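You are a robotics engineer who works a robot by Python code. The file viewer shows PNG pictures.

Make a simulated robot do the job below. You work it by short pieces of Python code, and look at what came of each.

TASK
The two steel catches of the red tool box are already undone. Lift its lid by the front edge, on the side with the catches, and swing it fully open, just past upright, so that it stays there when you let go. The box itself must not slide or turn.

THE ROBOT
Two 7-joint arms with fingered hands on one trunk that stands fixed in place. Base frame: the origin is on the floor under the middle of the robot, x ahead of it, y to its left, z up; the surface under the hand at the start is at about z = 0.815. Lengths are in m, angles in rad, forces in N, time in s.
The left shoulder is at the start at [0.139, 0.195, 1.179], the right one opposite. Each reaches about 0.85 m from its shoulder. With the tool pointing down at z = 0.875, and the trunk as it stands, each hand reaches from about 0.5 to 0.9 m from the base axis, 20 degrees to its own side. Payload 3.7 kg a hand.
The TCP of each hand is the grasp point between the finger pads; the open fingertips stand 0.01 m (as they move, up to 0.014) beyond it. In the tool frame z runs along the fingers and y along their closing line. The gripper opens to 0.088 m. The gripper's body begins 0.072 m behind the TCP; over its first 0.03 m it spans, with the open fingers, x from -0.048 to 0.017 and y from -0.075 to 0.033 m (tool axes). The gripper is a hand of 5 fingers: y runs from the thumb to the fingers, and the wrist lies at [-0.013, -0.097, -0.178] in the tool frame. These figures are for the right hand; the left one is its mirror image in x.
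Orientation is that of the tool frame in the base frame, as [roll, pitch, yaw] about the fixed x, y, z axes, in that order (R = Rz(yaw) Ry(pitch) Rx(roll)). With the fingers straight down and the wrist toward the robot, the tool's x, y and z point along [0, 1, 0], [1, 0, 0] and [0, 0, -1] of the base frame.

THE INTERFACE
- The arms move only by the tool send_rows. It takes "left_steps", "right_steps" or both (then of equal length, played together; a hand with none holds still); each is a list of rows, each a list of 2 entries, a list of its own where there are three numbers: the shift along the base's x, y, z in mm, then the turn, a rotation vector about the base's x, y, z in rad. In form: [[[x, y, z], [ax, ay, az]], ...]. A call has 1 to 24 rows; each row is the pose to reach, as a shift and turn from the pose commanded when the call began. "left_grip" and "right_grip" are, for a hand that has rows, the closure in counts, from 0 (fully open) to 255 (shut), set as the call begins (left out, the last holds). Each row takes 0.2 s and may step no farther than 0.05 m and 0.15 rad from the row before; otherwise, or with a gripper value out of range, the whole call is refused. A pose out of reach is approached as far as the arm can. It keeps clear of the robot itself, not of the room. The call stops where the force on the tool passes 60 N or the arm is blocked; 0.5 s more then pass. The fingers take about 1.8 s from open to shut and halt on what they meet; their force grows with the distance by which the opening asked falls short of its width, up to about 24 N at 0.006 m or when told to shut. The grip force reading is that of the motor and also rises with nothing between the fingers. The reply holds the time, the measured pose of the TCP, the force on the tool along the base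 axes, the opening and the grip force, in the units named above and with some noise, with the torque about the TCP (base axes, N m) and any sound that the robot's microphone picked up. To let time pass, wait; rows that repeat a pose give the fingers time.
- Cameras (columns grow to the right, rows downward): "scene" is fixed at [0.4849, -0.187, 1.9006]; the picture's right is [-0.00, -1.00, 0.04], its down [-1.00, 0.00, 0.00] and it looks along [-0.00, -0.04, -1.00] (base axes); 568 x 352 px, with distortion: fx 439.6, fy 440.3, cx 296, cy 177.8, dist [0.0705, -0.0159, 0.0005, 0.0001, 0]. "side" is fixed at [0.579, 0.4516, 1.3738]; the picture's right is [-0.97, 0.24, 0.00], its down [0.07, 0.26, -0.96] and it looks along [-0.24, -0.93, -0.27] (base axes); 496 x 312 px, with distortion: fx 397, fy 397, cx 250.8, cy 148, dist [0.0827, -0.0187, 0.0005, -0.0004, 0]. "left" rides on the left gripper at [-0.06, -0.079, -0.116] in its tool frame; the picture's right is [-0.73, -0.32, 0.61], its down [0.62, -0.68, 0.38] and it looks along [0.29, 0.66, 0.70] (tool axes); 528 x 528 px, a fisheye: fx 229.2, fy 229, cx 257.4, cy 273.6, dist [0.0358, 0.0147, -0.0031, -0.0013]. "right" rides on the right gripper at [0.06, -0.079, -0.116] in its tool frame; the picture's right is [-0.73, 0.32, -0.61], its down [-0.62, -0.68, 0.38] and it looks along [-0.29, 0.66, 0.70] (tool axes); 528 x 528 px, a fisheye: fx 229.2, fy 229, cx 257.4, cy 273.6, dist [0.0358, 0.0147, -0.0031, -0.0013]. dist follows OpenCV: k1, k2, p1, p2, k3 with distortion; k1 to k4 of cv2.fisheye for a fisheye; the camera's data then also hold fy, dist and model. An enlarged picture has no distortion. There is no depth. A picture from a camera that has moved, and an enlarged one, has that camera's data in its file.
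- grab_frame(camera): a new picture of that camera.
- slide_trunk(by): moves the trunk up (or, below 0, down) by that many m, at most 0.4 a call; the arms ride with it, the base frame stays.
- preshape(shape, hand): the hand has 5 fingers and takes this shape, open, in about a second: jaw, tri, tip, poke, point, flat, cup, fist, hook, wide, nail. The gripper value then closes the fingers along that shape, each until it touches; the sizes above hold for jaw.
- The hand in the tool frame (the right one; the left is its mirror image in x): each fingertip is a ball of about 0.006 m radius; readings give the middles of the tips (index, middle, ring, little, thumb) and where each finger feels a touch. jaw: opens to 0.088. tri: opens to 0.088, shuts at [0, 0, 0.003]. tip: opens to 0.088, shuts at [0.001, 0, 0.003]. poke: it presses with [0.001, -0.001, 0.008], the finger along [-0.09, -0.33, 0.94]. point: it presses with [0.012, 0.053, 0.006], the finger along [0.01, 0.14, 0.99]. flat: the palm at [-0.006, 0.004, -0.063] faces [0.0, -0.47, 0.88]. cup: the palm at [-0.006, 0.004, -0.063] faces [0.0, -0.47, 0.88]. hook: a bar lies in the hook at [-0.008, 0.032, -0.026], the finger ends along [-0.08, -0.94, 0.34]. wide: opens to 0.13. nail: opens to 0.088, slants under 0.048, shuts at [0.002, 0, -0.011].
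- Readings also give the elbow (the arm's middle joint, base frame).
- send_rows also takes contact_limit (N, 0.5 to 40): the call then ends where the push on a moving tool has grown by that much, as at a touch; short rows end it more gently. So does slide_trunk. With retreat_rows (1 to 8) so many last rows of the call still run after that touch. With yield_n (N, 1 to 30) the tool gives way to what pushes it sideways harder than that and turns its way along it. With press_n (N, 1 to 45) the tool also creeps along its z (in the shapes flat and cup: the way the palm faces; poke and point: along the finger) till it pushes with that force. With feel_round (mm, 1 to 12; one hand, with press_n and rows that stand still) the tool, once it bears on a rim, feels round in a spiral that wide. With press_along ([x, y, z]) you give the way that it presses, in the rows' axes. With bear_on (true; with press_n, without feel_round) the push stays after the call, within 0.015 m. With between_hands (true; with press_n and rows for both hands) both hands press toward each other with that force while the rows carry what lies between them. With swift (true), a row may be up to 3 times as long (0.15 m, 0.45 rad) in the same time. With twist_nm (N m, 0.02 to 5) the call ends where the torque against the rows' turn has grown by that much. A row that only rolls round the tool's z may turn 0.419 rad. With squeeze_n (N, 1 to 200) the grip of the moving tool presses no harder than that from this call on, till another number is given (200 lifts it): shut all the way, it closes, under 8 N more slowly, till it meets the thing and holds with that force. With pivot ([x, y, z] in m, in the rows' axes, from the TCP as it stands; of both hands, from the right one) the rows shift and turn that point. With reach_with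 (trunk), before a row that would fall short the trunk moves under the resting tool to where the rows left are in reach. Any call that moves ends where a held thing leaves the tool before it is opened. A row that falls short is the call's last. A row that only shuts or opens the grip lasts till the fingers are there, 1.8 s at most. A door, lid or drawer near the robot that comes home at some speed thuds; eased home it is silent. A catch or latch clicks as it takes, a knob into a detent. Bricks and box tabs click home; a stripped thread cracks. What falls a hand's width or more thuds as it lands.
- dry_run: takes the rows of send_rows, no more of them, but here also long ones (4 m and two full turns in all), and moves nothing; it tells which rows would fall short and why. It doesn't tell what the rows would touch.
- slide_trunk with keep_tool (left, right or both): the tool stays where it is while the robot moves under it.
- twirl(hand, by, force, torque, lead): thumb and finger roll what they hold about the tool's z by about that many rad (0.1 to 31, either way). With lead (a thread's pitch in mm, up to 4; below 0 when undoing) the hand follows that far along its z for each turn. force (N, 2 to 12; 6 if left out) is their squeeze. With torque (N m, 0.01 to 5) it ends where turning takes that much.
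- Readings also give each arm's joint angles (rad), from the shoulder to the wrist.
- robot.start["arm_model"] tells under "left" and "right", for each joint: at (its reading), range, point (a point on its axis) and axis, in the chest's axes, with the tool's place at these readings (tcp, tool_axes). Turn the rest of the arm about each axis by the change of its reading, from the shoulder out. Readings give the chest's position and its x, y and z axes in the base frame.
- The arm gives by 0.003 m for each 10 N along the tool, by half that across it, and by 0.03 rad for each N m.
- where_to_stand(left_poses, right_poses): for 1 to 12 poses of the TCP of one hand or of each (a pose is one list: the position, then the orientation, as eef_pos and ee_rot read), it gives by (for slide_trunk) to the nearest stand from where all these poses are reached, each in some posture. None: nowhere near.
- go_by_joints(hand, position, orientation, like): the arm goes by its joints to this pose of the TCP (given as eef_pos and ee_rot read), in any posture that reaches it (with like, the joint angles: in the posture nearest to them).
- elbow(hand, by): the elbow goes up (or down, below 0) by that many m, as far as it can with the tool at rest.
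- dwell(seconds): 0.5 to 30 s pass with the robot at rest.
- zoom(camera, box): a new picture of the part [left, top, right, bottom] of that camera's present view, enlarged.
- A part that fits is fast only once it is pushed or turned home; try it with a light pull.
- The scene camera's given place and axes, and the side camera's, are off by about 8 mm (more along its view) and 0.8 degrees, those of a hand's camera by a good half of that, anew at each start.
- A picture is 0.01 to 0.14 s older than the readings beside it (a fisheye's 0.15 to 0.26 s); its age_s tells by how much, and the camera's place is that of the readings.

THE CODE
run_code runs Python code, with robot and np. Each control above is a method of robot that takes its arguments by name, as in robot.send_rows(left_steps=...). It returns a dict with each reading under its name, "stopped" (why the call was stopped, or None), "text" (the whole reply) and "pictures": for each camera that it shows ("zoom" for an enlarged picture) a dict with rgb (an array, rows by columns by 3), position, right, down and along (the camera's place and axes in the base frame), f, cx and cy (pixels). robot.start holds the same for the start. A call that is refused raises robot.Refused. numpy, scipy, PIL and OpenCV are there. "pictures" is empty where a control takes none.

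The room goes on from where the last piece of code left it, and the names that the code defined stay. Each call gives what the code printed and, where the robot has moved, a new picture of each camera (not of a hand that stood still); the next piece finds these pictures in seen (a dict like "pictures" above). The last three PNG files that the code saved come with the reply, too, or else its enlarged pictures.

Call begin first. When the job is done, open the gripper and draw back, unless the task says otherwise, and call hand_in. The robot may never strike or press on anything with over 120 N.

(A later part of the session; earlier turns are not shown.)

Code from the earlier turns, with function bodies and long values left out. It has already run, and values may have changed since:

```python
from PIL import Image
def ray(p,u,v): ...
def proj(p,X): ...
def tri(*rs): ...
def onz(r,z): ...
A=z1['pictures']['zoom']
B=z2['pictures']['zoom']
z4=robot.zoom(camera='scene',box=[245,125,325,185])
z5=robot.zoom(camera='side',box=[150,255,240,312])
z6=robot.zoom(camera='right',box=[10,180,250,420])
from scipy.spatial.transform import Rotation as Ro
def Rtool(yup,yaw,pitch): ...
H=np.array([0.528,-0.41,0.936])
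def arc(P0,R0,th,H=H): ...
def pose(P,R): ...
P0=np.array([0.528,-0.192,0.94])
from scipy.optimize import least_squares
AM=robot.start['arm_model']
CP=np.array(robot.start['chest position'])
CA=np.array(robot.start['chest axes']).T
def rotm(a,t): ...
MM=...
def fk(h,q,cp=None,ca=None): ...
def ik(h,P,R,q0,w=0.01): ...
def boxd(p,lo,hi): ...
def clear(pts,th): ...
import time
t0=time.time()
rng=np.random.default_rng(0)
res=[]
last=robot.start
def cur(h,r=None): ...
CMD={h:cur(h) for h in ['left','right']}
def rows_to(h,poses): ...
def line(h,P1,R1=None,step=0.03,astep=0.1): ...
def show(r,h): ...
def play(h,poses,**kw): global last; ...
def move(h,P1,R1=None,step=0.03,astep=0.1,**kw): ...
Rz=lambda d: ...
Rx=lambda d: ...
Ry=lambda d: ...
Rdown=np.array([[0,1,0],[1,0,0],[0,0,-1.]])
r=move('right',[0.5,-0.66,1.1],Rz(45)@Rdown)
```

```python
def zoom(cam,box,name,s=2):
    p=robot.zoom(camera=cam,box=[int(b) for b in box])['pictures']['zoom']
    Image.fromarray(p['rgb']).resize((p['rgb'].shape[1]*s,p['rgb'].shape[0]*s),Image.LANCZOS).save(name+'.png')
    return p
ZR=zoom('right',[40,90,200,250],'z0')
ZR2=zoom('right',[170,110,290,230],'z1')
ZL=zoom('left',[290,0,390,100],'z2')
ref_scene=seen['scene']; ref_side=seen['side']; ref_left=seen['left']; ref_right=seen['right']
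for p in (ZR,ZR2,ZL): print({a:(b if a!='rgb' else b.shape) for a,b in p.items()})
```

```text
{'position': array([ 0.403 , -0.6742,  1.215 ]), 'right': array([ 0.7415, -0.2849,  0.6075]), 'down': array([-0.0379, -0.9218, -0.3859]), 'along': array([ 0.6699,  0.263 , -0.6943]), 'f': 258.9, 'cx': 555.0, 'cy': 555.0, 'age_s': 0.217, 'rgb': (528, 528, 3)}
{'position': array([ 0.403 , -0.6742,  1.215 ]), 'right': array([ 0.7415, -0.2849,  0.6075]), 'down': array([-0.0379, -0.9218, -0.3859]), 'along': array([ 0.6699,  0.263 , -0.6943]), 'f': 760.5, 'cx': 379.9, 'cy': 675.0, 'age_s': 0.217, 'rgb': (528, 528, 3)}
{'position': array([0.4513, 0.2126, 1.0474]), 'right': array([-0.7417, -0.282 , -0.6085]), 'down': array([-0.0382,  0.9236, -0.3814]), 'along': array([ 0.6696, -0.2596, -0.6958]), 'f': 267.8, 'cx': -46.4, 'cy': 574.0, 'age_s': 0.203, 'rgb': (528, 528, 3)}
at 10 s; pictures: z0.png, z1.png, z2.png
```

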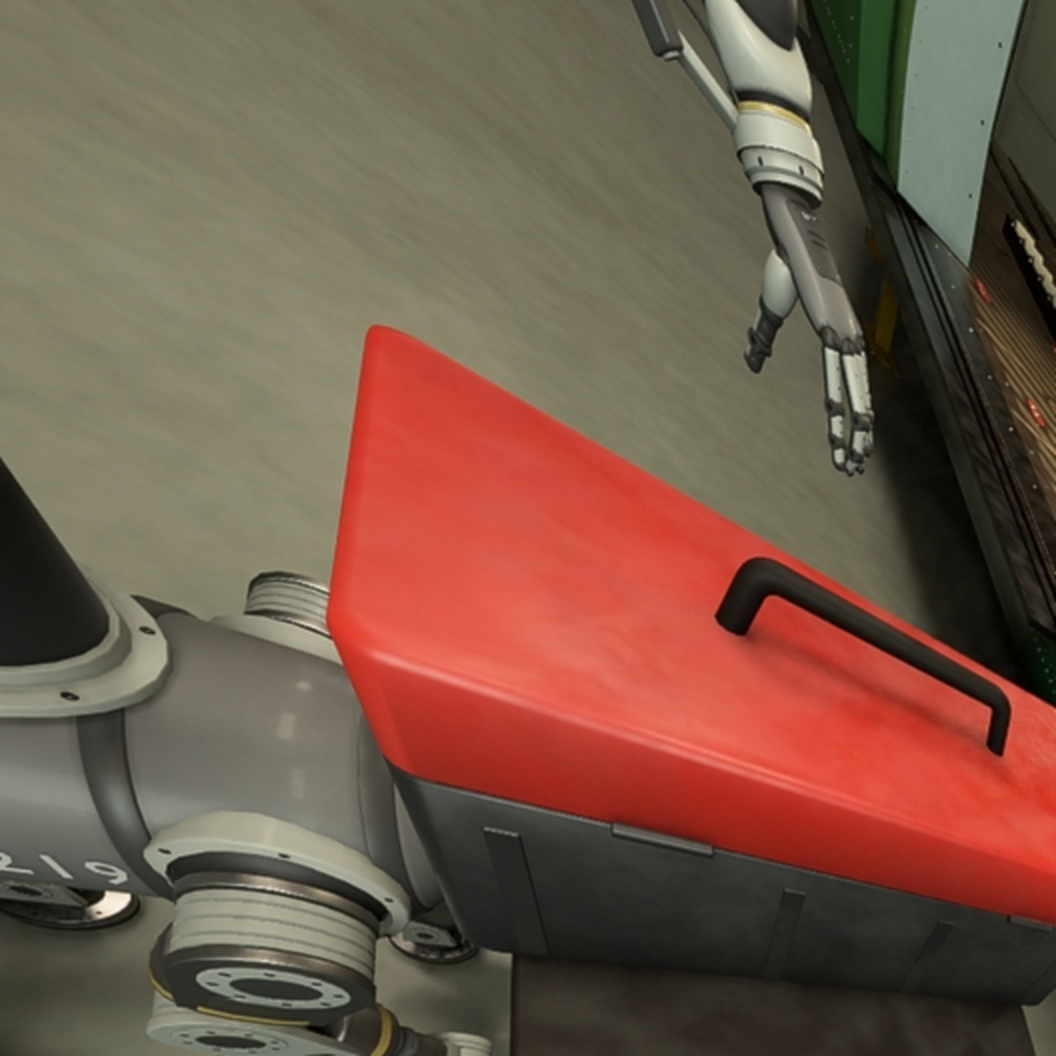

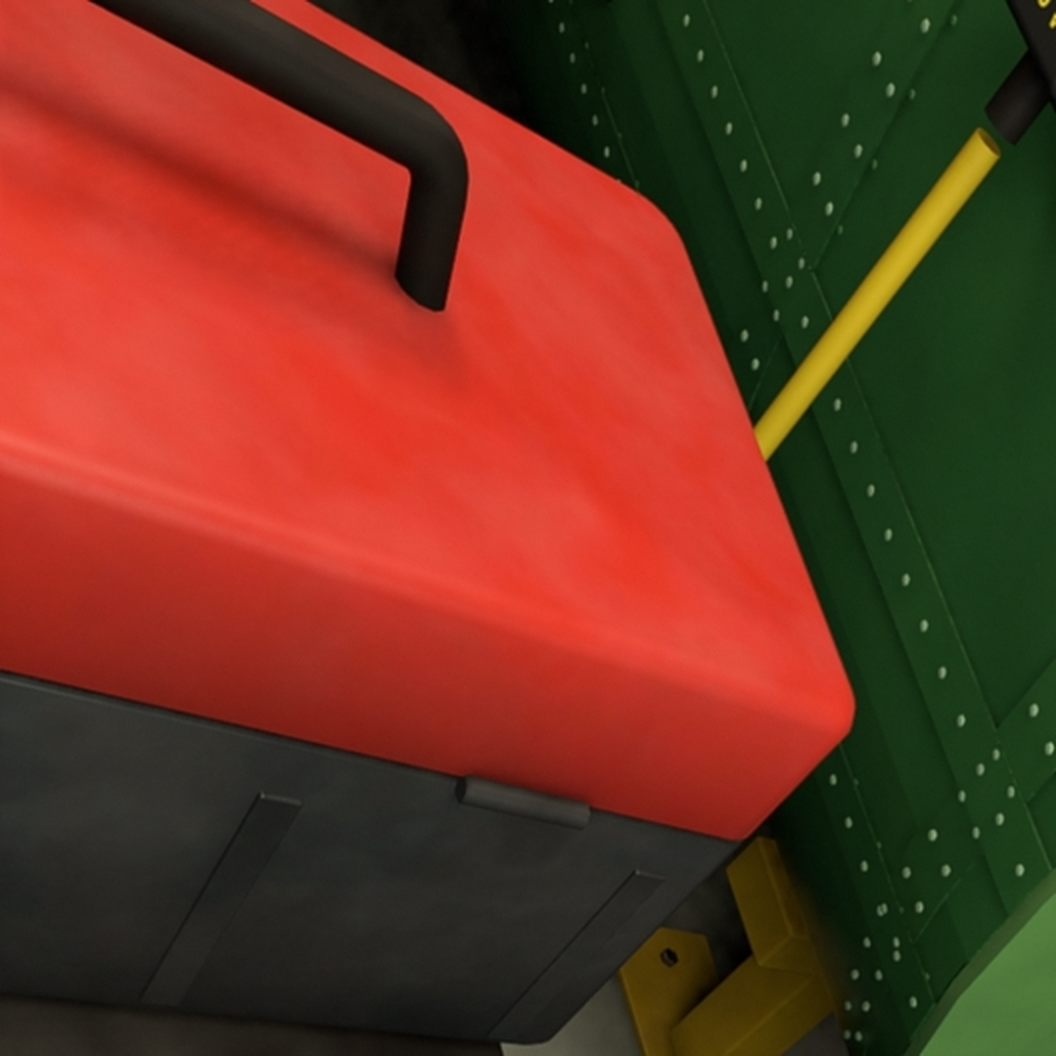

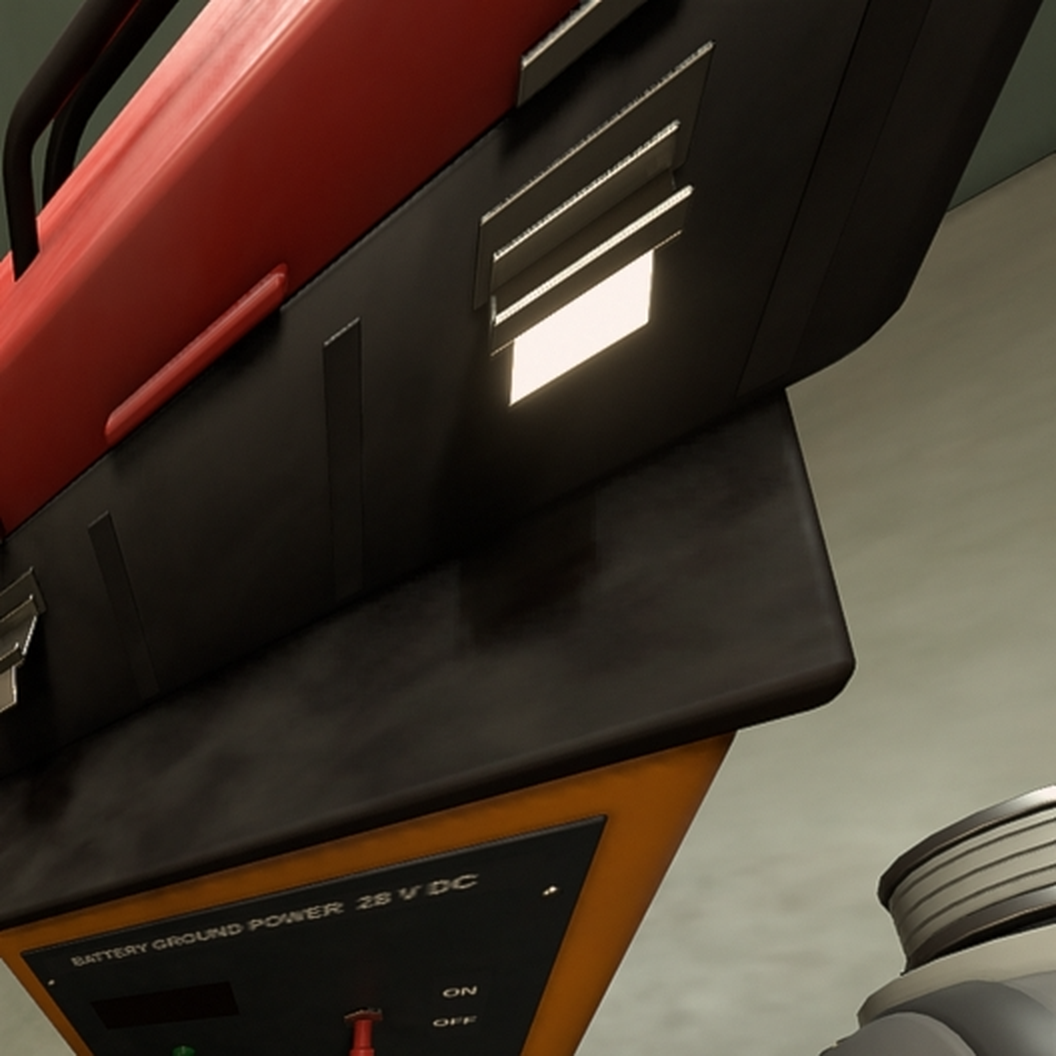

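```python
def ony(r,y):
    o,d=r; return (o+d*(y-o[1])/d[1]).round(4)
Z4=z4['pictures']['zoom'];Z5=z5['pictures']['zoom'];Z6=z6['pictures']['zoom']
print('near foot',tri(ray(ZR,733/2,620/2),ray(A,301,235)),tri(ray(ZR,733/2,620/2),ray(B,325,147)),tri(ray(ZR,733/2,620/2),ray(Z6,540/2,310/2)))
print('far foot',tri(ray(ZR2,421/2,293/2),ray(A,301,112)),tri(ray(ZR2,421/2,293/2),ray(B,172,164)))
print('lip near',tri(ray(ZL,282/2,277/2),ray(Z4,500/2,540/2)),tri(ray(Z5,668/2,296/2),ray(Z4,500/2,540/2)))
print('lip far',tri(ray(ZL,112/2,428/2),ray(Z4,500/2,174/2)),tri(ray(Z5,255/2,357/2),ray(Z4,500/2,174/2)))
print('wall y',onz(ray(Z4,562/2,350/2),0.94),onz(ray(Z4,562/2,350/2),0.98),'lip edge',onz(ray(Z4,496/2,350/2),0.94))
print('back y',onz(ray(A,379.5,170),0.975))
for y in [-0.405,-0.41,-0.415]:
    print(y,[ony(ray(p,u/2,v/2),y) for p,u,v in [(ZR,613,830),(ZR,712,850),(ZR2,462,790),(ZR2,588,815)]])
print('lip thick',ony(ray(Z5,460/2,308/2),-0.19),ony(ray(Z5,460/2,353/2),-0.19),'top at wall',ony(ray(Z5,460/2,277/2),-0.2015),'seam',ony(ray(Z5,680/2,297/2),-0.2015),ony(ray(Z5,240/2,362/2),-0.2015))
print('seam left cam',ony(ray(ZL,400/2,203/2),-0.2015),ony(ray(ZL,50/2,500/2),-0.2015))
```

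```text
near foot (array([ 0.4503, -0.3041,  1.0022]), [0.0016, 0.0016]) (array([ 0.4511, -0.2881,  0.9932]), [0.0004, 0.0004]) (array([ 0.4495, -0.2997,  0.9999]), [0.0002, 0.0002])
far foot (array([ 0.608, -0.304,  1.   ]), [0.0015, 0.0015]) (array([ 0.6097, -0.293 ,  0.9928]), [0.0027, 0.0027])
lip near (array([ 0.4956, -0.1896,  0.9444]), [0.0006, 0.0006]) (array([ 0.4949, -0.1894,  0.9385]), [0.0014, 0.0014])
lip far (array([ 0.5624, -0.19  ,  0.9434]), [0.0016, 0.0016]) (array([ 0.5628, -0.1895,  0.9384]), [0.0016, 0.0016])
wall y [ 0.5315 -0.2011  0.94  ] [ 0.5296 -0.2005  0.98  ] lip edge [ 0.5315 -0.1888  0.94  ]
back y [ 0.5367 -0.4122  0.975 ]
-0.405 [array([ 0.3975, -0.405 ,  0.937 ]), array([ 0.4369, -0.405 ,  0.9394]), array([ 0.6233, -0.405 ,  0.9405]), array([ 0.6635, -0.405 ,  0.9424])]
-0.41 [array([ 0.3976, -0.41  ,  0.9422]), array([ 0.4363, -0.41  ,  0.9445]), array([ 0.6192, -0.41  ,  0.9456]), array([ 0.6587, -0.41  ,  0.9475])]
-0.415 [array([ 0.3977, -0.415 ,  0.9473]), array([ 0.4356, -0.415 ,  0.9496]), array([ 0.6151, -0.415 ,  0.9507]), array([ 0.6539, -0.415 ,  0.9526])]
lip thick [ 0.5278 -0.19    0.9414] [ 0.5281 -0.19    0.9329] top at wall [ 0.5266 -0.2015  0.9395] seam [ 0.4898 -0.2015  0.9296] [ 0.5634 -0.2015  0.9294]
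seam left cam [ 0.4618 -0.2015  0.9351] [ 0.599  -0.2015  0.9343]
at 10 s; pictures: none, as the robot has not moved
```

```python
H=np.array([0.528,-0.411,0.94])
Rb=Rtool(False,0,0)
def plan(yaw,p0=25,prel=10):
    R0=Rz(yaw)@Rx(p0)@Rb
    F=np.array([0.528,-0.194,0.932]); f=np.array([-0.005,0.043,0.002])
    out=[(F-R0@f+np.array([0,0.05,0.02]),R0,0),(F-R0@f,R0,0)]
    R1=Rz(yaw)@Rx(prel)@Rb; F1=F+np.array([0,-0.015,0]); f1=np.array([-0.005,0.035,0.002])
    for t in range(15,106,15):
        out.append((*arc(F1-R1@f1,R1,np.radians(t),H),t))
    P,R,t=out[-1]
    out.append((P-0.06*R[:,2],R,t))
    return out
rg=MM['right']['rg']
cands={}
for yaw in [0,10,20]:
    pl=plan(yaw)
    found=[]
    for k in range(25):
        q=rng.uniform(rg[:,0],rg[:,1])*0.9
        q,e=ik('right',pl[0][0],pl[0][1],q,0.001)
        if e>0.01: continue
        qs=[];cl=[]
        for P,R,t in pl:
            q,e=ik('right',P,R,q)
            if e>0.01: break
            qs.append(q);cl.append(clear(fk('right',q)[2],np.radians(t)))
        if not qs: continue
        qs=np.array(qs);mg=np.minimum(qs-rg[:,0],rg[:,1]-qs).min()
        found.append((len(qs),round(mg,2),round(min(cl),3),qs))
    found.sort(key=lambda a:(-a[0],-a[1]));cands[yaw]=found
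    print('yaw',yaw)
    for a in found[:10]: print(a[:3],a[3][0].round(2),a[3][-1].round(2),fk('right',a[3][0])[2][3].round(2))
```

```text
yaw 0
(9, np.float64(0.03), np.float64(0.089)) [ 1.88  0.52 -1.65  1.88  1.45 -1.98 -0.22] [ 2.17  1.26 -1.79  0.86  2.68 -1.98 -1.67] [ 0.44 -0.33  1.18]
(9, np.float64(0.03), np.float64(0.089)) [ 1.93  0.51 -1.71  1.88 -1.66  1.93  2.93] [ 2.18  1.26 -1.8   0.86 -0.46  1.98  1.47] [ 0.44 -0.33  1.19]
(9, np.float64(0.03), np.float64(0.089)) [ 2.11  0.47 -1.92  1.88  1.6  -1.76 -0.21] [ 2.18  1.26 -1.8   0.86  2.69 -1.98 -1.67] [ 0.44 -0.32  1.24]
(9, np.float64(0.03), np.float64(0.089)) [ 1.88  0.52 -1.65  1.88  1.45 -1.98 -0.22] [ 2.17  1.26 -1.79  0.86  2.68 -1.98 -1.67] [ 0.44 -0.33  1.18]
(9, np.float64(0.03), np.float64(0.089)) [ 1.88  0.52 -1.65  1.88  1.45 -1.98 -0.22] [ 2.17  1.26 -1.79  0.86  2.68 -1.98 -1.67] [ 0.44 -0.33  1.18]
(9, np.float64(0.03), np.float64(0.089)) [ 1.88  0.52 -1.65  1.88 -1.7   1.98  2.92] [ 2.17  1.26 -1.79  0.86 -0.46  1.98  1.47] [ 0.44 -0.33  1.18]
yaw 10
(10, np.float64(0.03), np.float64(0.079)) [ 1.86  0.53 -1.63  1.95  1.37 -1.98 -0.35] [ 2.46  1.28 -2.01  0.83  2.73 -1.98 -1.74] [ 0.44 -0.34  1.17]
(10, np.float64(0.03), np.float64(0.079)) [ 1.86  0.53 -1.63  1.95 -1.77  1.98  2.79] [ 2.47  1.28 -2.02  0.82 -0.4   1.98  1.4 ] [ 0.44 -0.34  1.17]
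(10, np.float64(0.03), np.float64(0.102)) [ 2.34  0.38 -2.19  1.95 -1.47  1.49  2.81] [ 2.49  1.28 -2.07  0.82 -0.39  1.98  1.39] [ 0.43 -0.3   1.31]
(10, np.float64(0.03), np.float64(0.085)) [ 1.98  0.52 -1.77  1.95 -1.7   1.87  2.81] [ 2.47  1.28 -2.03  0.82 -0.4   1.98  1.4 ] [ 0.44 -0.34  1.2 ]
(10, np.float64(0.03), np.float64(0.079)) [ 1.86  0.53 -1.63  1.95 -1.77  1.98  2.79] [ 2.47  1.28 -2.02  0.82 -0.4   1.98  1.4 ] [ 0.44 -0.34  1.17]
(10, np.float64(0.03), np.float64(0.079)) [ 1.86  0.53 -1.63  1.95  1.37 -1.98 -0.35] [ 2.46  1.28 -2.01  0.83  2.73 -1.98 -1.74] [ 0.44 -0.34  1.17]
(10, np.float64(0.03), np.float64(0.079)) [ 1.86  0.53 -1.63  1.95  1.37 -1.98 -0.35] [ 2.46  1.28 -2.01  0.83  2.73 -1.98 -1.74] [ 0.44 -0.34  1.17]
(10, np.float64(0.03), np.float64(0.114)) [ 2.6   0.12 -2.54  1.95 -1.2   1.11  2.72] [ 2.64  1.24 -2.34  0.82 -0.28  1.96  1.33] [ 0.41 -0.22  1.38]
yaw 20
(10, np.float64(0.16), np.float64(0.1)) [ 2.11  0.51 -1.91  2.02  1.45 -1.72 -0.44] [ 2.26  1.44 -1.64  1.03  2.63 -1.85 -1.75] [ 0.44 -0.33  1.24]
(10, np.float64(0.16), np.float64(0.102)) [ 2.19  0.49 -2.    2.02  1.49 -1.64 -0.43] [ 2.36  1.44 -1.77  1.03  2.65 -1.84 -1.76] [ 0.44 -0.33  1.26]
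(10, np.float64(0.05), np.float64(0.094)) [ 1.86  0.56 -1.63  2.02  1.31 -1.95 -0.49] [ 1.94  1.44 -1.24  1.03  2.56 -1.87 -1.71] [ 0.44 -0.35  1.17]
(10, np.float64(0.03), np.float64(0.093)) [ 1.83  0.56 -1.6   2.02  1.29 -1.98 -0.5 ] [ 1.9   1.44 -1.19  1.03  2.55 -1.88 -1.7 ] [ 0.44 -0.35  1.17]
(10, np.float64(0.03), np.float64(0.093)) [ 1.83  0.56 -1.6   2.02 -1.85  1.98  2.65] [ 1.9   1.44 -1.19  1.03 -0.59  1.88  1.44] [ 0.44 -0.35  1.17]
(10, np.float64(0.03), np.float64(0.093)) [ 1.83  0.56 -1.6   2.02 -1.85  1.98  2.65] [ 1.9   1.44 -1.19  1.03 -0.59  1.88  1.44] [ 0.44 -0.35  1.17]
(10, np.float64(0.03), np.float64(0.093)) [ 1.83  0.56 -1.6   2.02 -1.85  1.98  2.65] [ 1.9   1.44 -1.19  1.03 -0.59  1.88  1.44] [ 0.44 -0.35  1.17]
at 10 s; pictures: none, as the robot has not moved
```

```python
r=move('right',[0.48,-0.55,1.25])
R0=Rz(15)@Rx(25)@Rb
Pp=np.array([0.52,-0.13,1.16])
q,e=ik('right',Pp,R0,np.array([2.3,0.45,-1.95,2.0,1.45,-1.72,-0.44]));print(q.round(2),e,fk('right',q)[2].round(3))
q0=np.array(last['right_joint angles']);print(q0)
for s in np.linspace(0,1,9):
    P,R,pts=fk('right',q0+(q-q0)*s);print(P.round(2),pts[3].round(2),pts[5].round(2))
```

```text
right stop: None pos [0.4804, -0.5498, 1.2497] rot [3.14, -0.002, 2.354] F [0.0, 0.9, -0.9] T [-0.01, -0.01, -0.03] w 0.0877 gf 0.1
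[ 2.43  0.42 -1.78  1.86  1.84 -1.9  -0.5 ] 5.156195155051408e-05 [[ 0.14  -0.125  1.179]
 [ 0.14  -0.195  1.179]
 [ 0.218 -0.236  1.227]
 [ 0.411 -0.305  1.34 ]
 [ 0.458 -0.214  1.344]
 [ 0.501 -0.011  1.323]
 [ 0.508 -0.035  1.274]]
[ 0.246  1.866  0.447  1.133  2.274 -1.695 -0.942]
[ 0.48 -0.55  1.25] [ 0.17 -0.51  1.29] [ 0.42 -0.63  1.43]
[ 0.46 -0.55  1.18] [ 0.16 -0.53  1.23] [ 0.42 -0.65  1.35]
[ 0.47 -0.51  1.11] [ 0.18 -0.53  1.17] [ 0.45 -0.63  1.27]
[ 0.5  -0.44  1.07] [ 0.22 -0.52  1.13] [ 0.51 -0.57  1.23]
[ 0.53 -0.35  1.06] [ 0.28 -0.49  1.12] [ 0.57 -0.46  1.23]
[ 0.55 -0.26  1.08] [ 0.35 -0.45  1.14] [ 0.6  -0.33  1.26]
[ 0.54 -0.18  1.1 ] [ 0.4  -0.41  1.19] [ 0.6 -0.2  1.3]
[ 0.53 -0.14  1.13] [ 0.42 -0.36  1.26] [ 0.55 -0.09  1.32]
[ 0.52 -0.13  1.16] [ 0.41 -0.31  1.34] [ 0.5  -0.01  1.32]
at 12 s; pictures: scene, right, side
```

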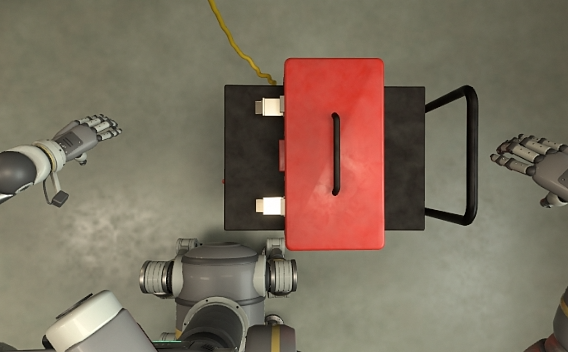

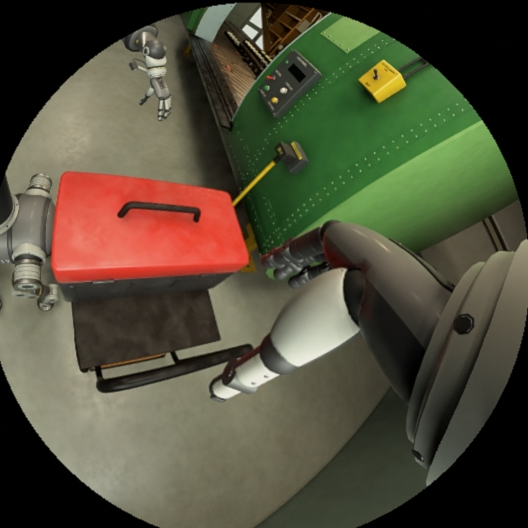

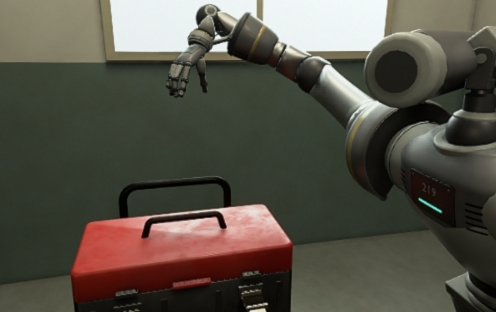

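```python
ps=line('right',[0.52,-0.16,1.17],R0)
d=robot.dry_run(right_steps=rows_to('right',ps));print(len(ps),d['text']);print(d.keys())
```

```text
16 right hand would fall short: row 16 (row 16: joint 2, 6 at its end (1 is at the shoulder); short by 0.015 m and 0.052 rad; another posture of the arm reaches the last pose; with reach_with the robot looks for a place from which the rows are in reach)
right fingertips at the last pose, as now bent (base frame): [[0.511, -0.143, 1.124], [0.524, -0.14, 1.123], [0.537, -0.133, 1.124], [0.546, -0.117, 1.133], [0.526, -0.181, 1.214]]
dict_keys(['stopped', 'text', 'right hand would fall short', 'right fingertips at the last pose, as now bent (base frame)', 'pictures'])
at 12 s; pictures: scene, side
```

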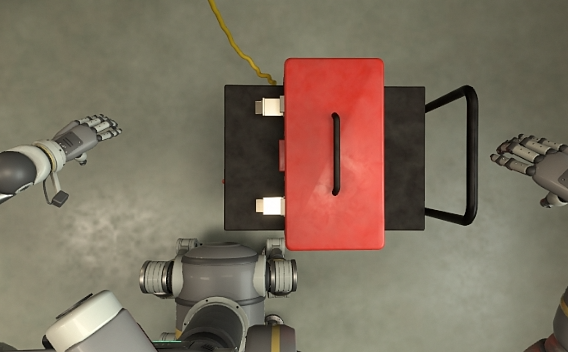

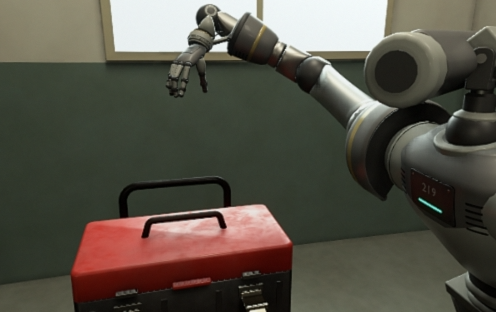

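```python
def gobj(h,P,R,like):
    global last
    r=robot.go_by_joints(hand=h,position=list(map(float,P)),orientation=list(map(float,Ro.from_matrix(R).as_euler('xyz'))),like=list(map(float,like)));last=r
    CMD[h]=(np.array(P,float),R) if not r['stopped'] else cur(h)
    show(r,h);print(r[h+'_joint angles'],r[h+'_elbow']);return r
Pp=np.array([0.52,-0.2,1.22]);Rp=Rz(20)@Rx(35)@Rb
q,e=ik('right',Pp,Rp,np.array([2.5,0.7,-1.9,1.9,1.85,-1.72,-0.44]));print(q.round(2),e)
for s in np.linspace(0,1,9):
    P,R,pts=fk('right',q0+(q-q0)*s);print(P.round(2),pts[3].round(2),pts[5].round(2))
try:
    r=gobj('right',Pp,Rp,q);print(r['text'])
except robot.Refused as ex: print('refused',ex)
```

```text
[ 2.6   0.67 -1.79  1.86  1.95 -1.88 -0.81] 5.117190942695988e-05
[ 0.48 -0.55  1.25] [ 0.17 -0.51  1.29] [ 0.42 -0.63  1.43]
[ 0.46 -0.55  1.19] [ 0.16 -0.52  1.24] [ 0.41 -0.65  1.37]
[ 0.47 -0.52  1.14] [ 0.17 -0.53  1.19] [ 0.43 -0.64  1.31]
[ 0.5  -0.46  1.11] [ 0.2  -0.52  1.16] [ 0.48 -0.58  1.27]
[ 0.52 -0.39  1.11] [ 0.26 -0.51  1.15] [ 0.54 -0.5   1.28]
[ 0.54 -0.31  1.13] [ 0.31 -0.48  1.17] [ 0.57 -0.4   1.31]
[ 0.54 -0.25  1.15] [ 0.35 -0.45  1.22] [ 0.57 -0.29  1.35]
[ 0.53 -0.21  1.18] [ 0.37 -0.42  1.28] [ 0.54 -0.19  1.39]
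[ 0.52 -0.2   1.22] [ 0.35 -0.38  1.36] [ 0.5  -0.11  1.4 ]
right stop: None pos [0.5187, -0.1996, 1.2191] rot [-2.182, 0.0, -2.794] F [0.3, -0.3, 0.1] T [0.01, 0.03, 0.0] w 0.0877 gf 0.0
[2.566, 0.674, -1.752, 1.854, 1.929, -1.899, -0.808] [0.3539, -0.3788, 1.3556]
clock: 16.8
left_eef_pos: [0.55, 0.2002, 0.9287]
left_ee_rot: [3.141, -0.001, 0.786]
left_wrist_force: [0.1, -0.3, 0.8]
left_wrist_torque: [-0.01, -0.01, -0.01]
left_width: 0.0879
left_gripper_force: 0.0
left_shape: jaw
left_fingertips: [[-0.0052, 0.0479, 0.0019], [0.0094, 0.0502, 0.0031], [0.0236, 0.0497, 0.0002], [0.0359, 0.0487, -0.0154], [0.0006, -0.0499, 0.0005]]
left_joint angles: [1.775, 1.218, -1.689, 2.114, -1.82, 0.77, -2.965]
left_elbow: [0.2797, 0.4958, 1.1641]
right_eef_pos: [0.5187, -0.1996, 1.2191]
right_ee_rot: [-2.182, 0.0, -2.794]
right_wrist_force: [0.3, -0.3, 0.1]
right_wrist_torque: [0.01, 0.03, 0.0]
right_width: 0.0877
right_gripper_force: 0.0
right_shape: jaw
right_fingertips: [[0.0049, 0.0493, 0.002], [-0.0098, 0.0509, 0.0032], [-0.0231, 0.0497, 0.0001], [-0.0369, 0.0476, -0.016], [0.0, -0.0494, 0.0018]]
right_joint angles: [2.566, 0.674, -1.752, 1.854, 1.929, -1.899, -0.808]
right_elbow: [0.3539, -0.3788, 1.3556]
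trunk travel left (down, up): [-0.2, 0.215]
chest position: [0.1189, -0.0001, 1.1846]
chest axes: [[0.9544, 0.0, -0.2986], [0.0, 1.0, -0.0001], [0.2986, 0.0001, 0.9544]]
at 17 s; pictures: scene, right, side
```

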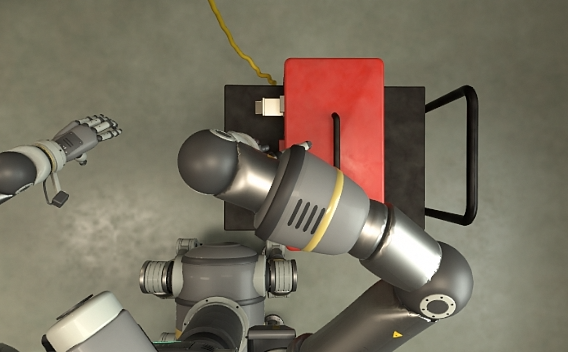

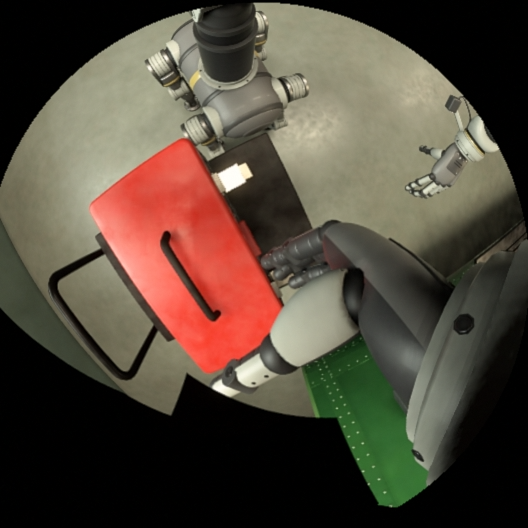

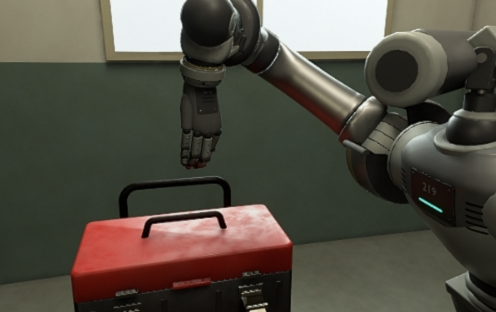

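```python
fi=np.array([0.005,0.0493,0.002])
R0=Rz(15)@Rx(25)@Rb
def tcp_for(F,R=None,f=None): 
    return np.array(F)-(R0 if R is None else R)@(fi if f is None else f)
P1=tcp_for([0.507,-0.145,1.05]);P2=tcp_for([0.515,-0.15,0.925])
print(robot.dry_run(right_steps=rows_to('right',[(P1,R0),(P2,R0)]))['text'])
pl=plan(15)
print(robot.dry_run(right_steps=rows_to('right',[(P1,R0),(P2,R0)]+[(a,b) for a,b,c in pl[1:]]))['text'])
r=move('right',P1,R0);print(r['right_joint angles'],r['right_elbow'])
```

```text
every row is in reach
right fingertips at the last pose, as now bent (base frame): [[0.515, -0.15, 0.925], [0.529, -0.147, 0.924], [0.542, -0.141, 0.925], [0.551, -0.124, 0.934], [0.531, -0.188, 1.015]]
every row is in reach
right fingertips at the last pose, as now bent (base frame): [[0.502, -0.467, 1.193], [0.516, -0.467, 1.196], [0.529, -0.469, 1.202], [0.537, -0.478, 1.218], [0.511, -0.558, 1.154]]
right stop: None pos [0.517, -0.1608, 1.0957] rot [-2.004, -0.002, -2.884] F [0.0, -0.4, -0.6] T [0.02, 0.01, -0.03] w 0.0877 gf 0.0
[2.452, 0.482, -1.979, 1.997, 1.773, -1.716, -0.469] [0.4049, -0.3244, 1.3329]
at 18 s; pictures: scene, right, side
```

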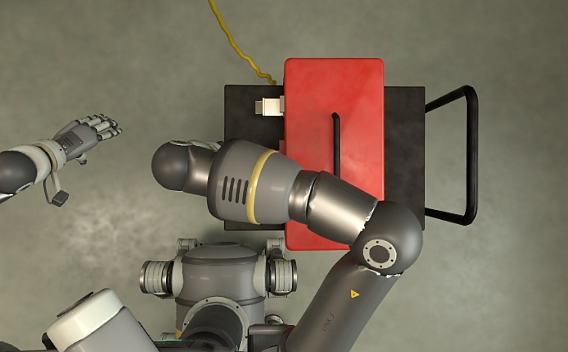

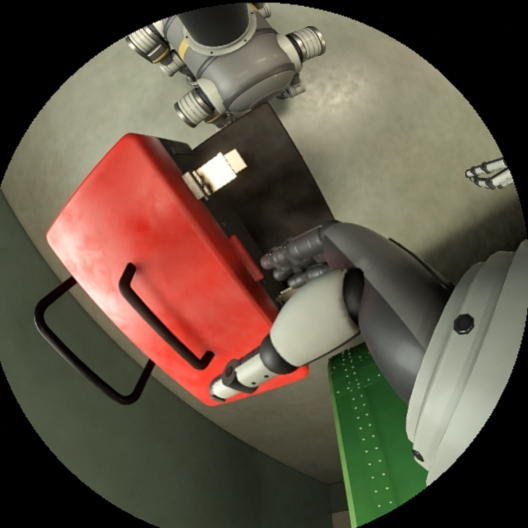

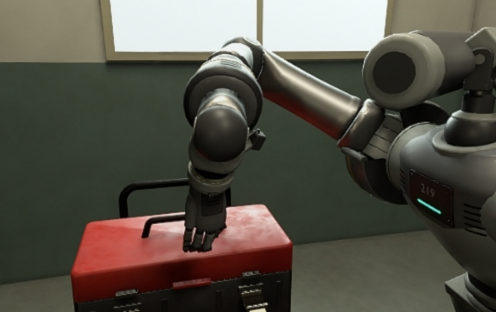

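```python
pA=seen['right']
ZA=zoom('right',[205,205,305,305],'z0')
r=move('right',tcp_for([0.513,-0.15,0.97]),R0)
r=move('right',tcp_for([0.513,-0.15,0.925]),R0,contact_limit=4)
print(r['right_joint angles'],r['right_elbow'])
r=robot.dwell(seconds=0.5);last=r;show(r,'right')
ZB=zoom('right',[170,210,300,340],'z1')
```

```text
right stop: None pos [0.5229, -0.1666, 1.0154] rot [-2.005, -0.001, -2.882] F [-0.6, 0.3, 0.9] T [-0.02, -0.01, 0.0] w 0.0877 gf 0.1
right stop: None pos [0.5224, -0.1677, 0.9707] rot [-2.004, -0.002, -2.881] F [0.0, -1.1, 0.1] T [0.02, -0.01, 0.0] w 0.0877 gf 0.0
[2.217, 0.445, -2.122, 1.998, 1.529, -1.55, -0.354] [0.4346, -0.3143, 1.2705]
right stop: None pos [0.5223, -0.1678, 0.9706] rot [-2.004, -0.001, -2.879] F [-1.0, -0.8, 0.0] T [0.01, 0.01, 0.0] w 0.0877 gf 0.0
at 22 s; pictures: scene, right, side, z0.png, z1.png
```

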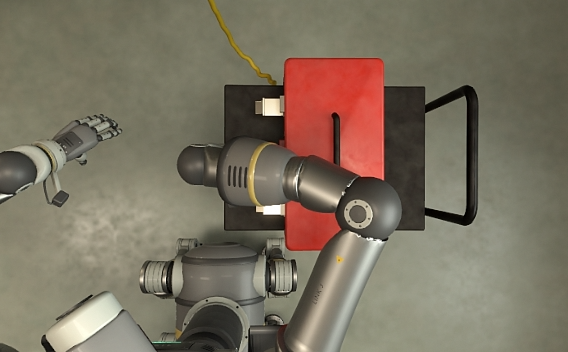

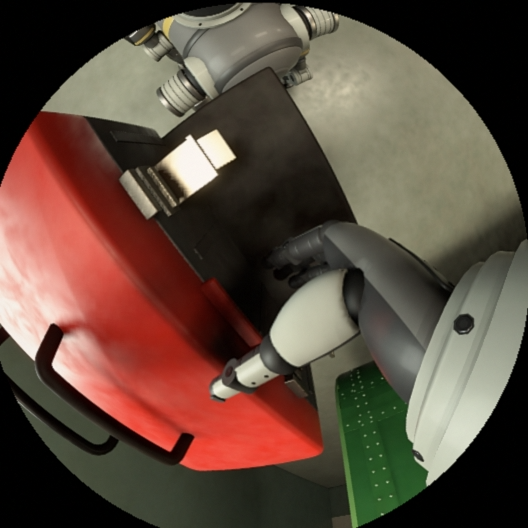

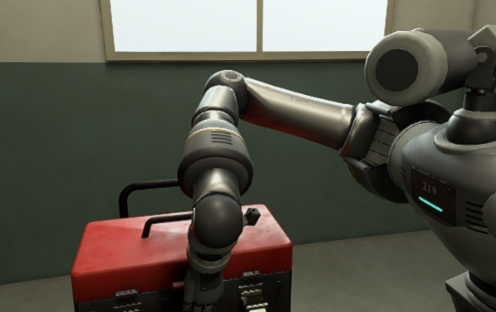

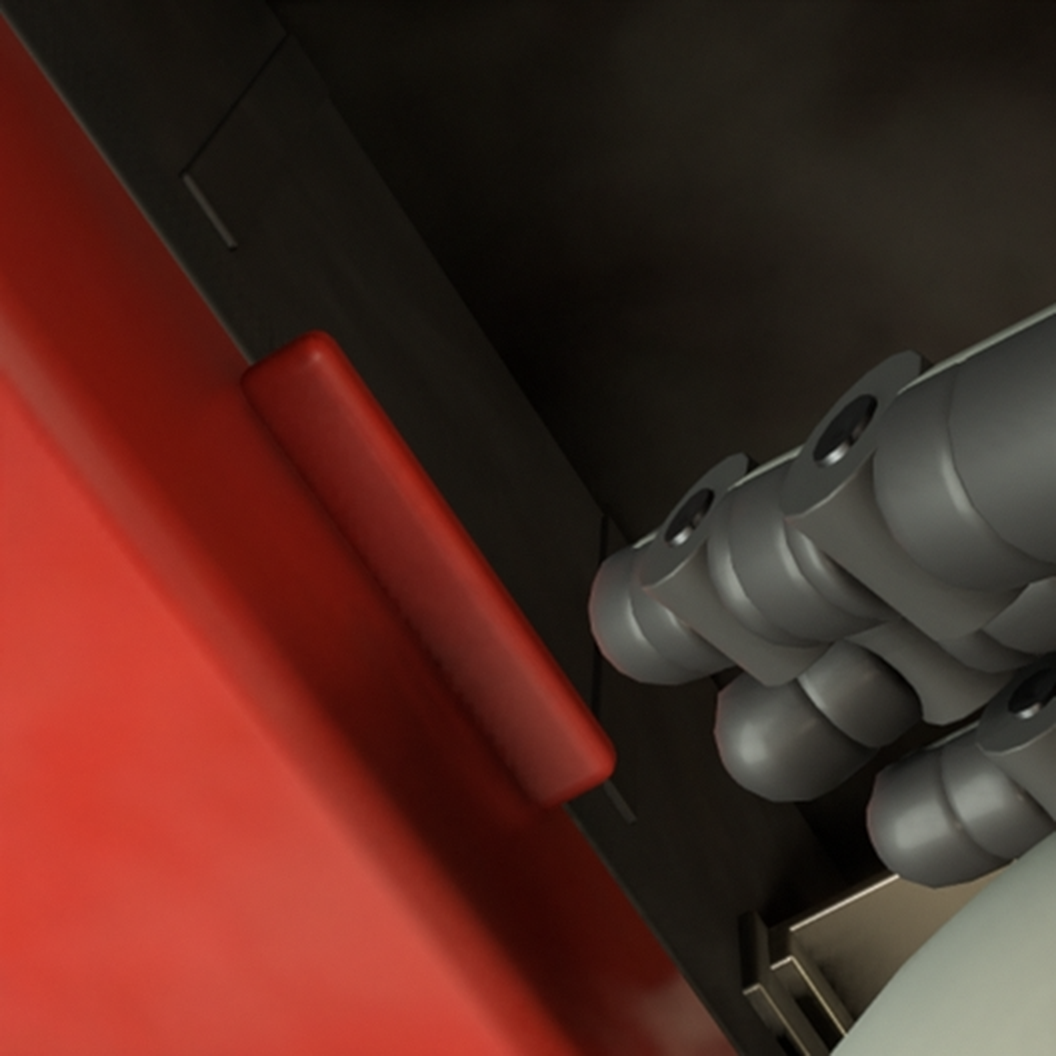

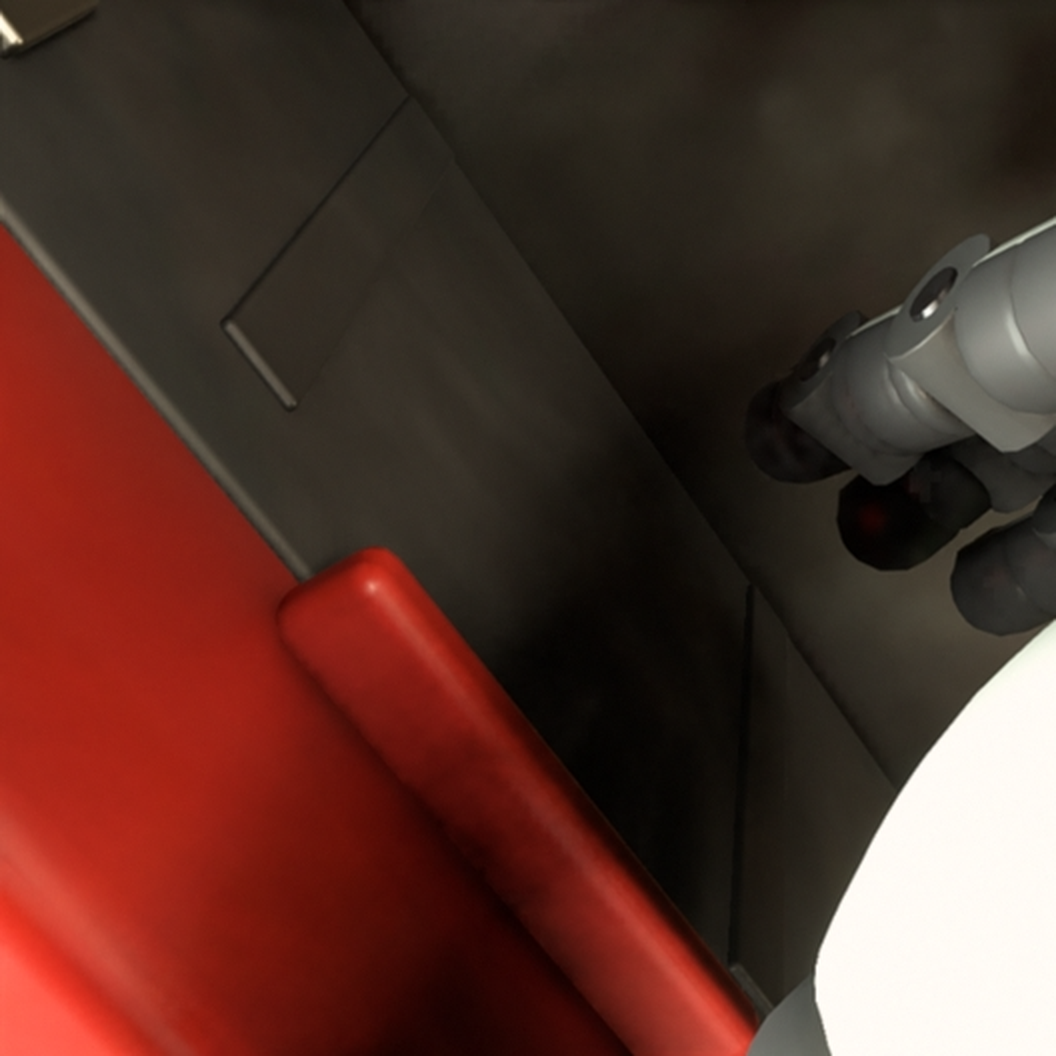

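```python
print('lip near outer corner',tri(ray(ZA,316/2,345/2),ray(ZB,376/2,572/2)))
print('lip near wall corner',tri(ray(ZA,241/2,380/2),ray(ZB,277/2,615/2)))
print('rib top',tri(ray(ZA,184/2,175/2),ray(ZB,226/2,322/2)),tri(ray(ZA,234/2,247/2),ray(ZB,293/2,407/2)))
print('rib bottom',tri(ray(ZA,286/2,35/2),ray(ZB,410/2,97/2)))
print('seam',tri(ray(ZA,251/2,366/2),ray(ZB,300/2,583/2)))
def tips(r=None,h='right'):
    r=r or last;P,R=cur(h,r);return P+np.array(r[h+'_fingertips'])@R.T
print(tips().round(4))
for t in tips(): print(proj(ZB,t)*2)
print(proj(seen['right'],tips()[4]))
```

```text
lip near outer corner (array([ 0.4899, -0.1823,  0.9602]), [0.0008, 0.0008])
lip near wall corner (array([ 0.4885, -0.1915,  0.962 ]), [0.0009, 0.0009])
rib top (array([ 0.4685, -0.1903,  0.938 ]), [0.0009, 0.0009]) (array([ 0.479 , -0.1908,  0.9366]), [0.0009, 0.0009])
rib bottom (array([ 0.4687, -0.1909,  0.8483]), [0.0009, 0.0009])
seam (array([ 0.4891, -0.1918,  0.955 ]), [0.0008, 0.0008])
[[ 0.5126 -0.1509  0.925 ]
 [ 0.5269 -0.1474  0.923 ]
 [ 0.5392 -0.1418  0.9254]
 [ 0.5489 -0.1249  0.9341]
 [ 0.5281 -0.1894  1.0147]]
[824.92443174 443.37832026]
[918.14359056 524.67065456]
[1019.75059883  597.52478594]
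[1218.32740252  638.68781642]
[ 466.96529617 1434.63314381]
[227.0666135  385.57527355]
at 22 s; pictures: none, as the robot has not moved
```

```python
def touchinfo(r,h='right'):
    for l in r['text'].split('\n'):
        if l.startswith('left') or l.startswith('chest') or l.startswith('trunk') or 'right_eef' in l or 'right_ee_rot' in l or 'wrist' in l or 'shape' in l or 'width' in l or 'gripper_force' in l or 'fingertips:' in l: continue
        print('  ',l)
r=move('right',tcp_for([0.513,-0.170,0.925]),R0,step=0.004,contact_limit=2.5);touchinfo(r)
print(tips().round(4))
ZC=zoom('right',[170,200,320,350],'z0')
```

```text
right stop: None pos [0.5231, -0.1876, 0.9712] rot [-2.004, -0.001, -2.879] F [0.3, -0.7, -0.7] T [0.0, 0.0, 0.02] w 0.0877 gf 0.1
   clock: 23.8
   right_joint angles: [2.227, 0.503, -2.138, 2.026, 1.503, -1.546, -0.38]
   right_elbow: [0.4269, -0.3335, 1.2684]
   right joints allow a turn about the tool's z of: [1.92, -1.745]
[[ 0.5134 -0.1707  0.9256]
 [ 0.5277 -0.1672  0.9236]
 [ 0.54   -0.1616  0.926 ]
 [ 0.5497 -0.1447  0.9347]
 [ 0.5289 -0.2092  1.0153]]
at 24 s; pictures: scene, right, side, z0.png
```

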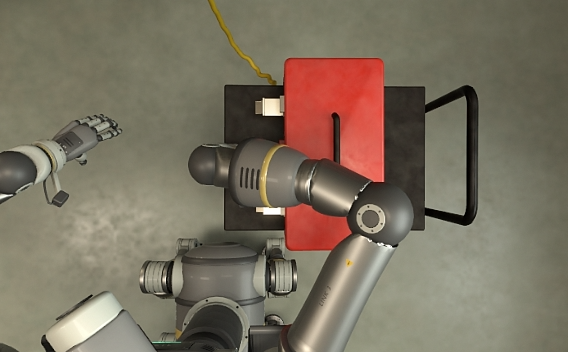

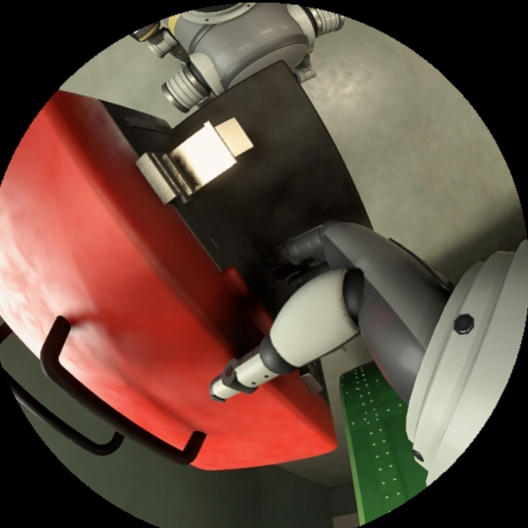

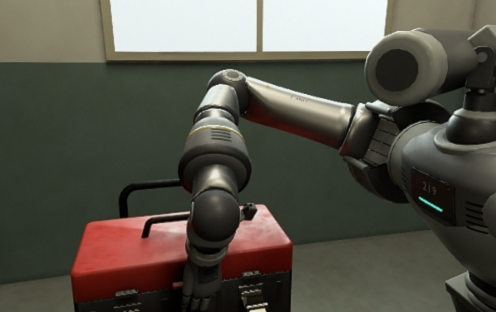

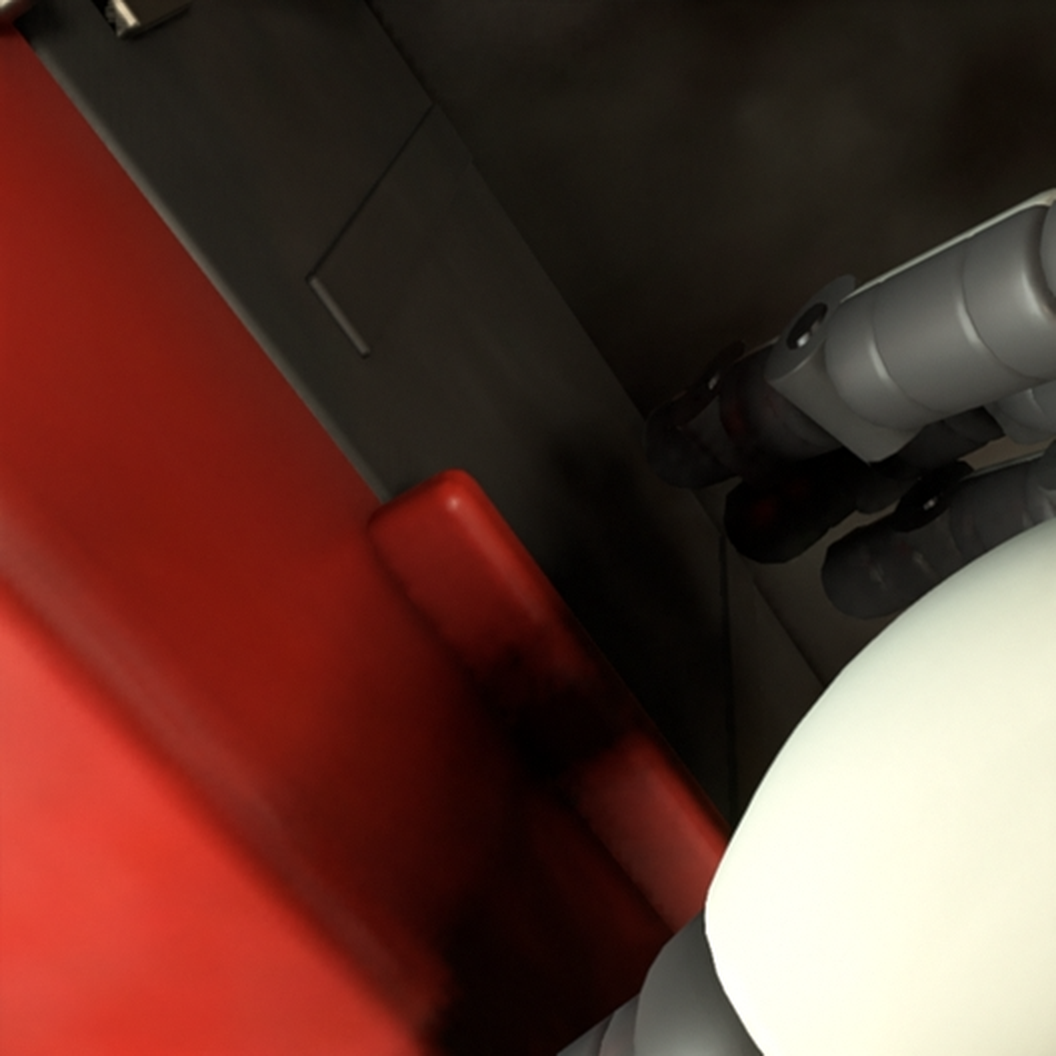

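```python
print('lip near outer corner',tri(ray(ZA,316/2,345/2),ray(ZB,376/2,572/2),ray(ZC,455/2,492/2)),tri(ray(ZB,376/2,572/2),ray(ZC,455/2,492/2)))
print('rib top',tri(ray(ZB,226/2,322/2),ray(ZC,310/2,277/2)))
r=move('right',tcp_for([0.513,-0.198,0.925]),R0,step=0.002,contact_limit=2.0);touchinfo(r)
print(tips().round(4))
ZD=zoom('right',[170,200,320,350],'z0')
```

```text
lip near outer corner (array([ 0.49  , -0.1833,  0.9599]), [0.0015, 0.0007, 0.0016]) (array([ 0.4951, -0.1914,  0.9439]), [0.0003, 0.0003])
rib top (array([ 0.4708, -0.2005,  0.9179]), [0.0002, 0.0002])
right stop: stopped in row 14 (right hand): the force on the tool changed by as much as was asked; the commanded pose now lies on the row's line, as far along as the tool got pos [0.5234, -0.2105, 0.9709] rot [-2.006, -0.001, -2.88] F [0.5, 2.7, 0.0] T [0.08, 0.0, 0.0] w 0.088 gf 0.1
   clock: 27.2
   right_touch: [[0.0064, 0.0492, 0.0059], -, -, -, -]
   right_joint angles: [2.251, 0.567, -2.171, 2.056, 1.478, -1.532, -0.414]
   right_elbow: [0.4189, -0.3534, 1.2737]
   right joints allow a turn about the tool's z of: [1.745, -1.745]
   stopped in row 14 (right hand): the force on the tool changed by as much as was asked; the commanded pose now lies on the row's line, as far along as the tool got
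[[ 0.5136 -0.1935  0.9252]
 [ 0.528  -0.1901  0.9234]
 [ 0.5403 -0.1844  0.9258]
 [ 0.5501 -0.1676  0.9344]
 [ 0.5293 -0.2322  1.0149]]
at 27 s; pictures: scene, right, side, z0.png
```

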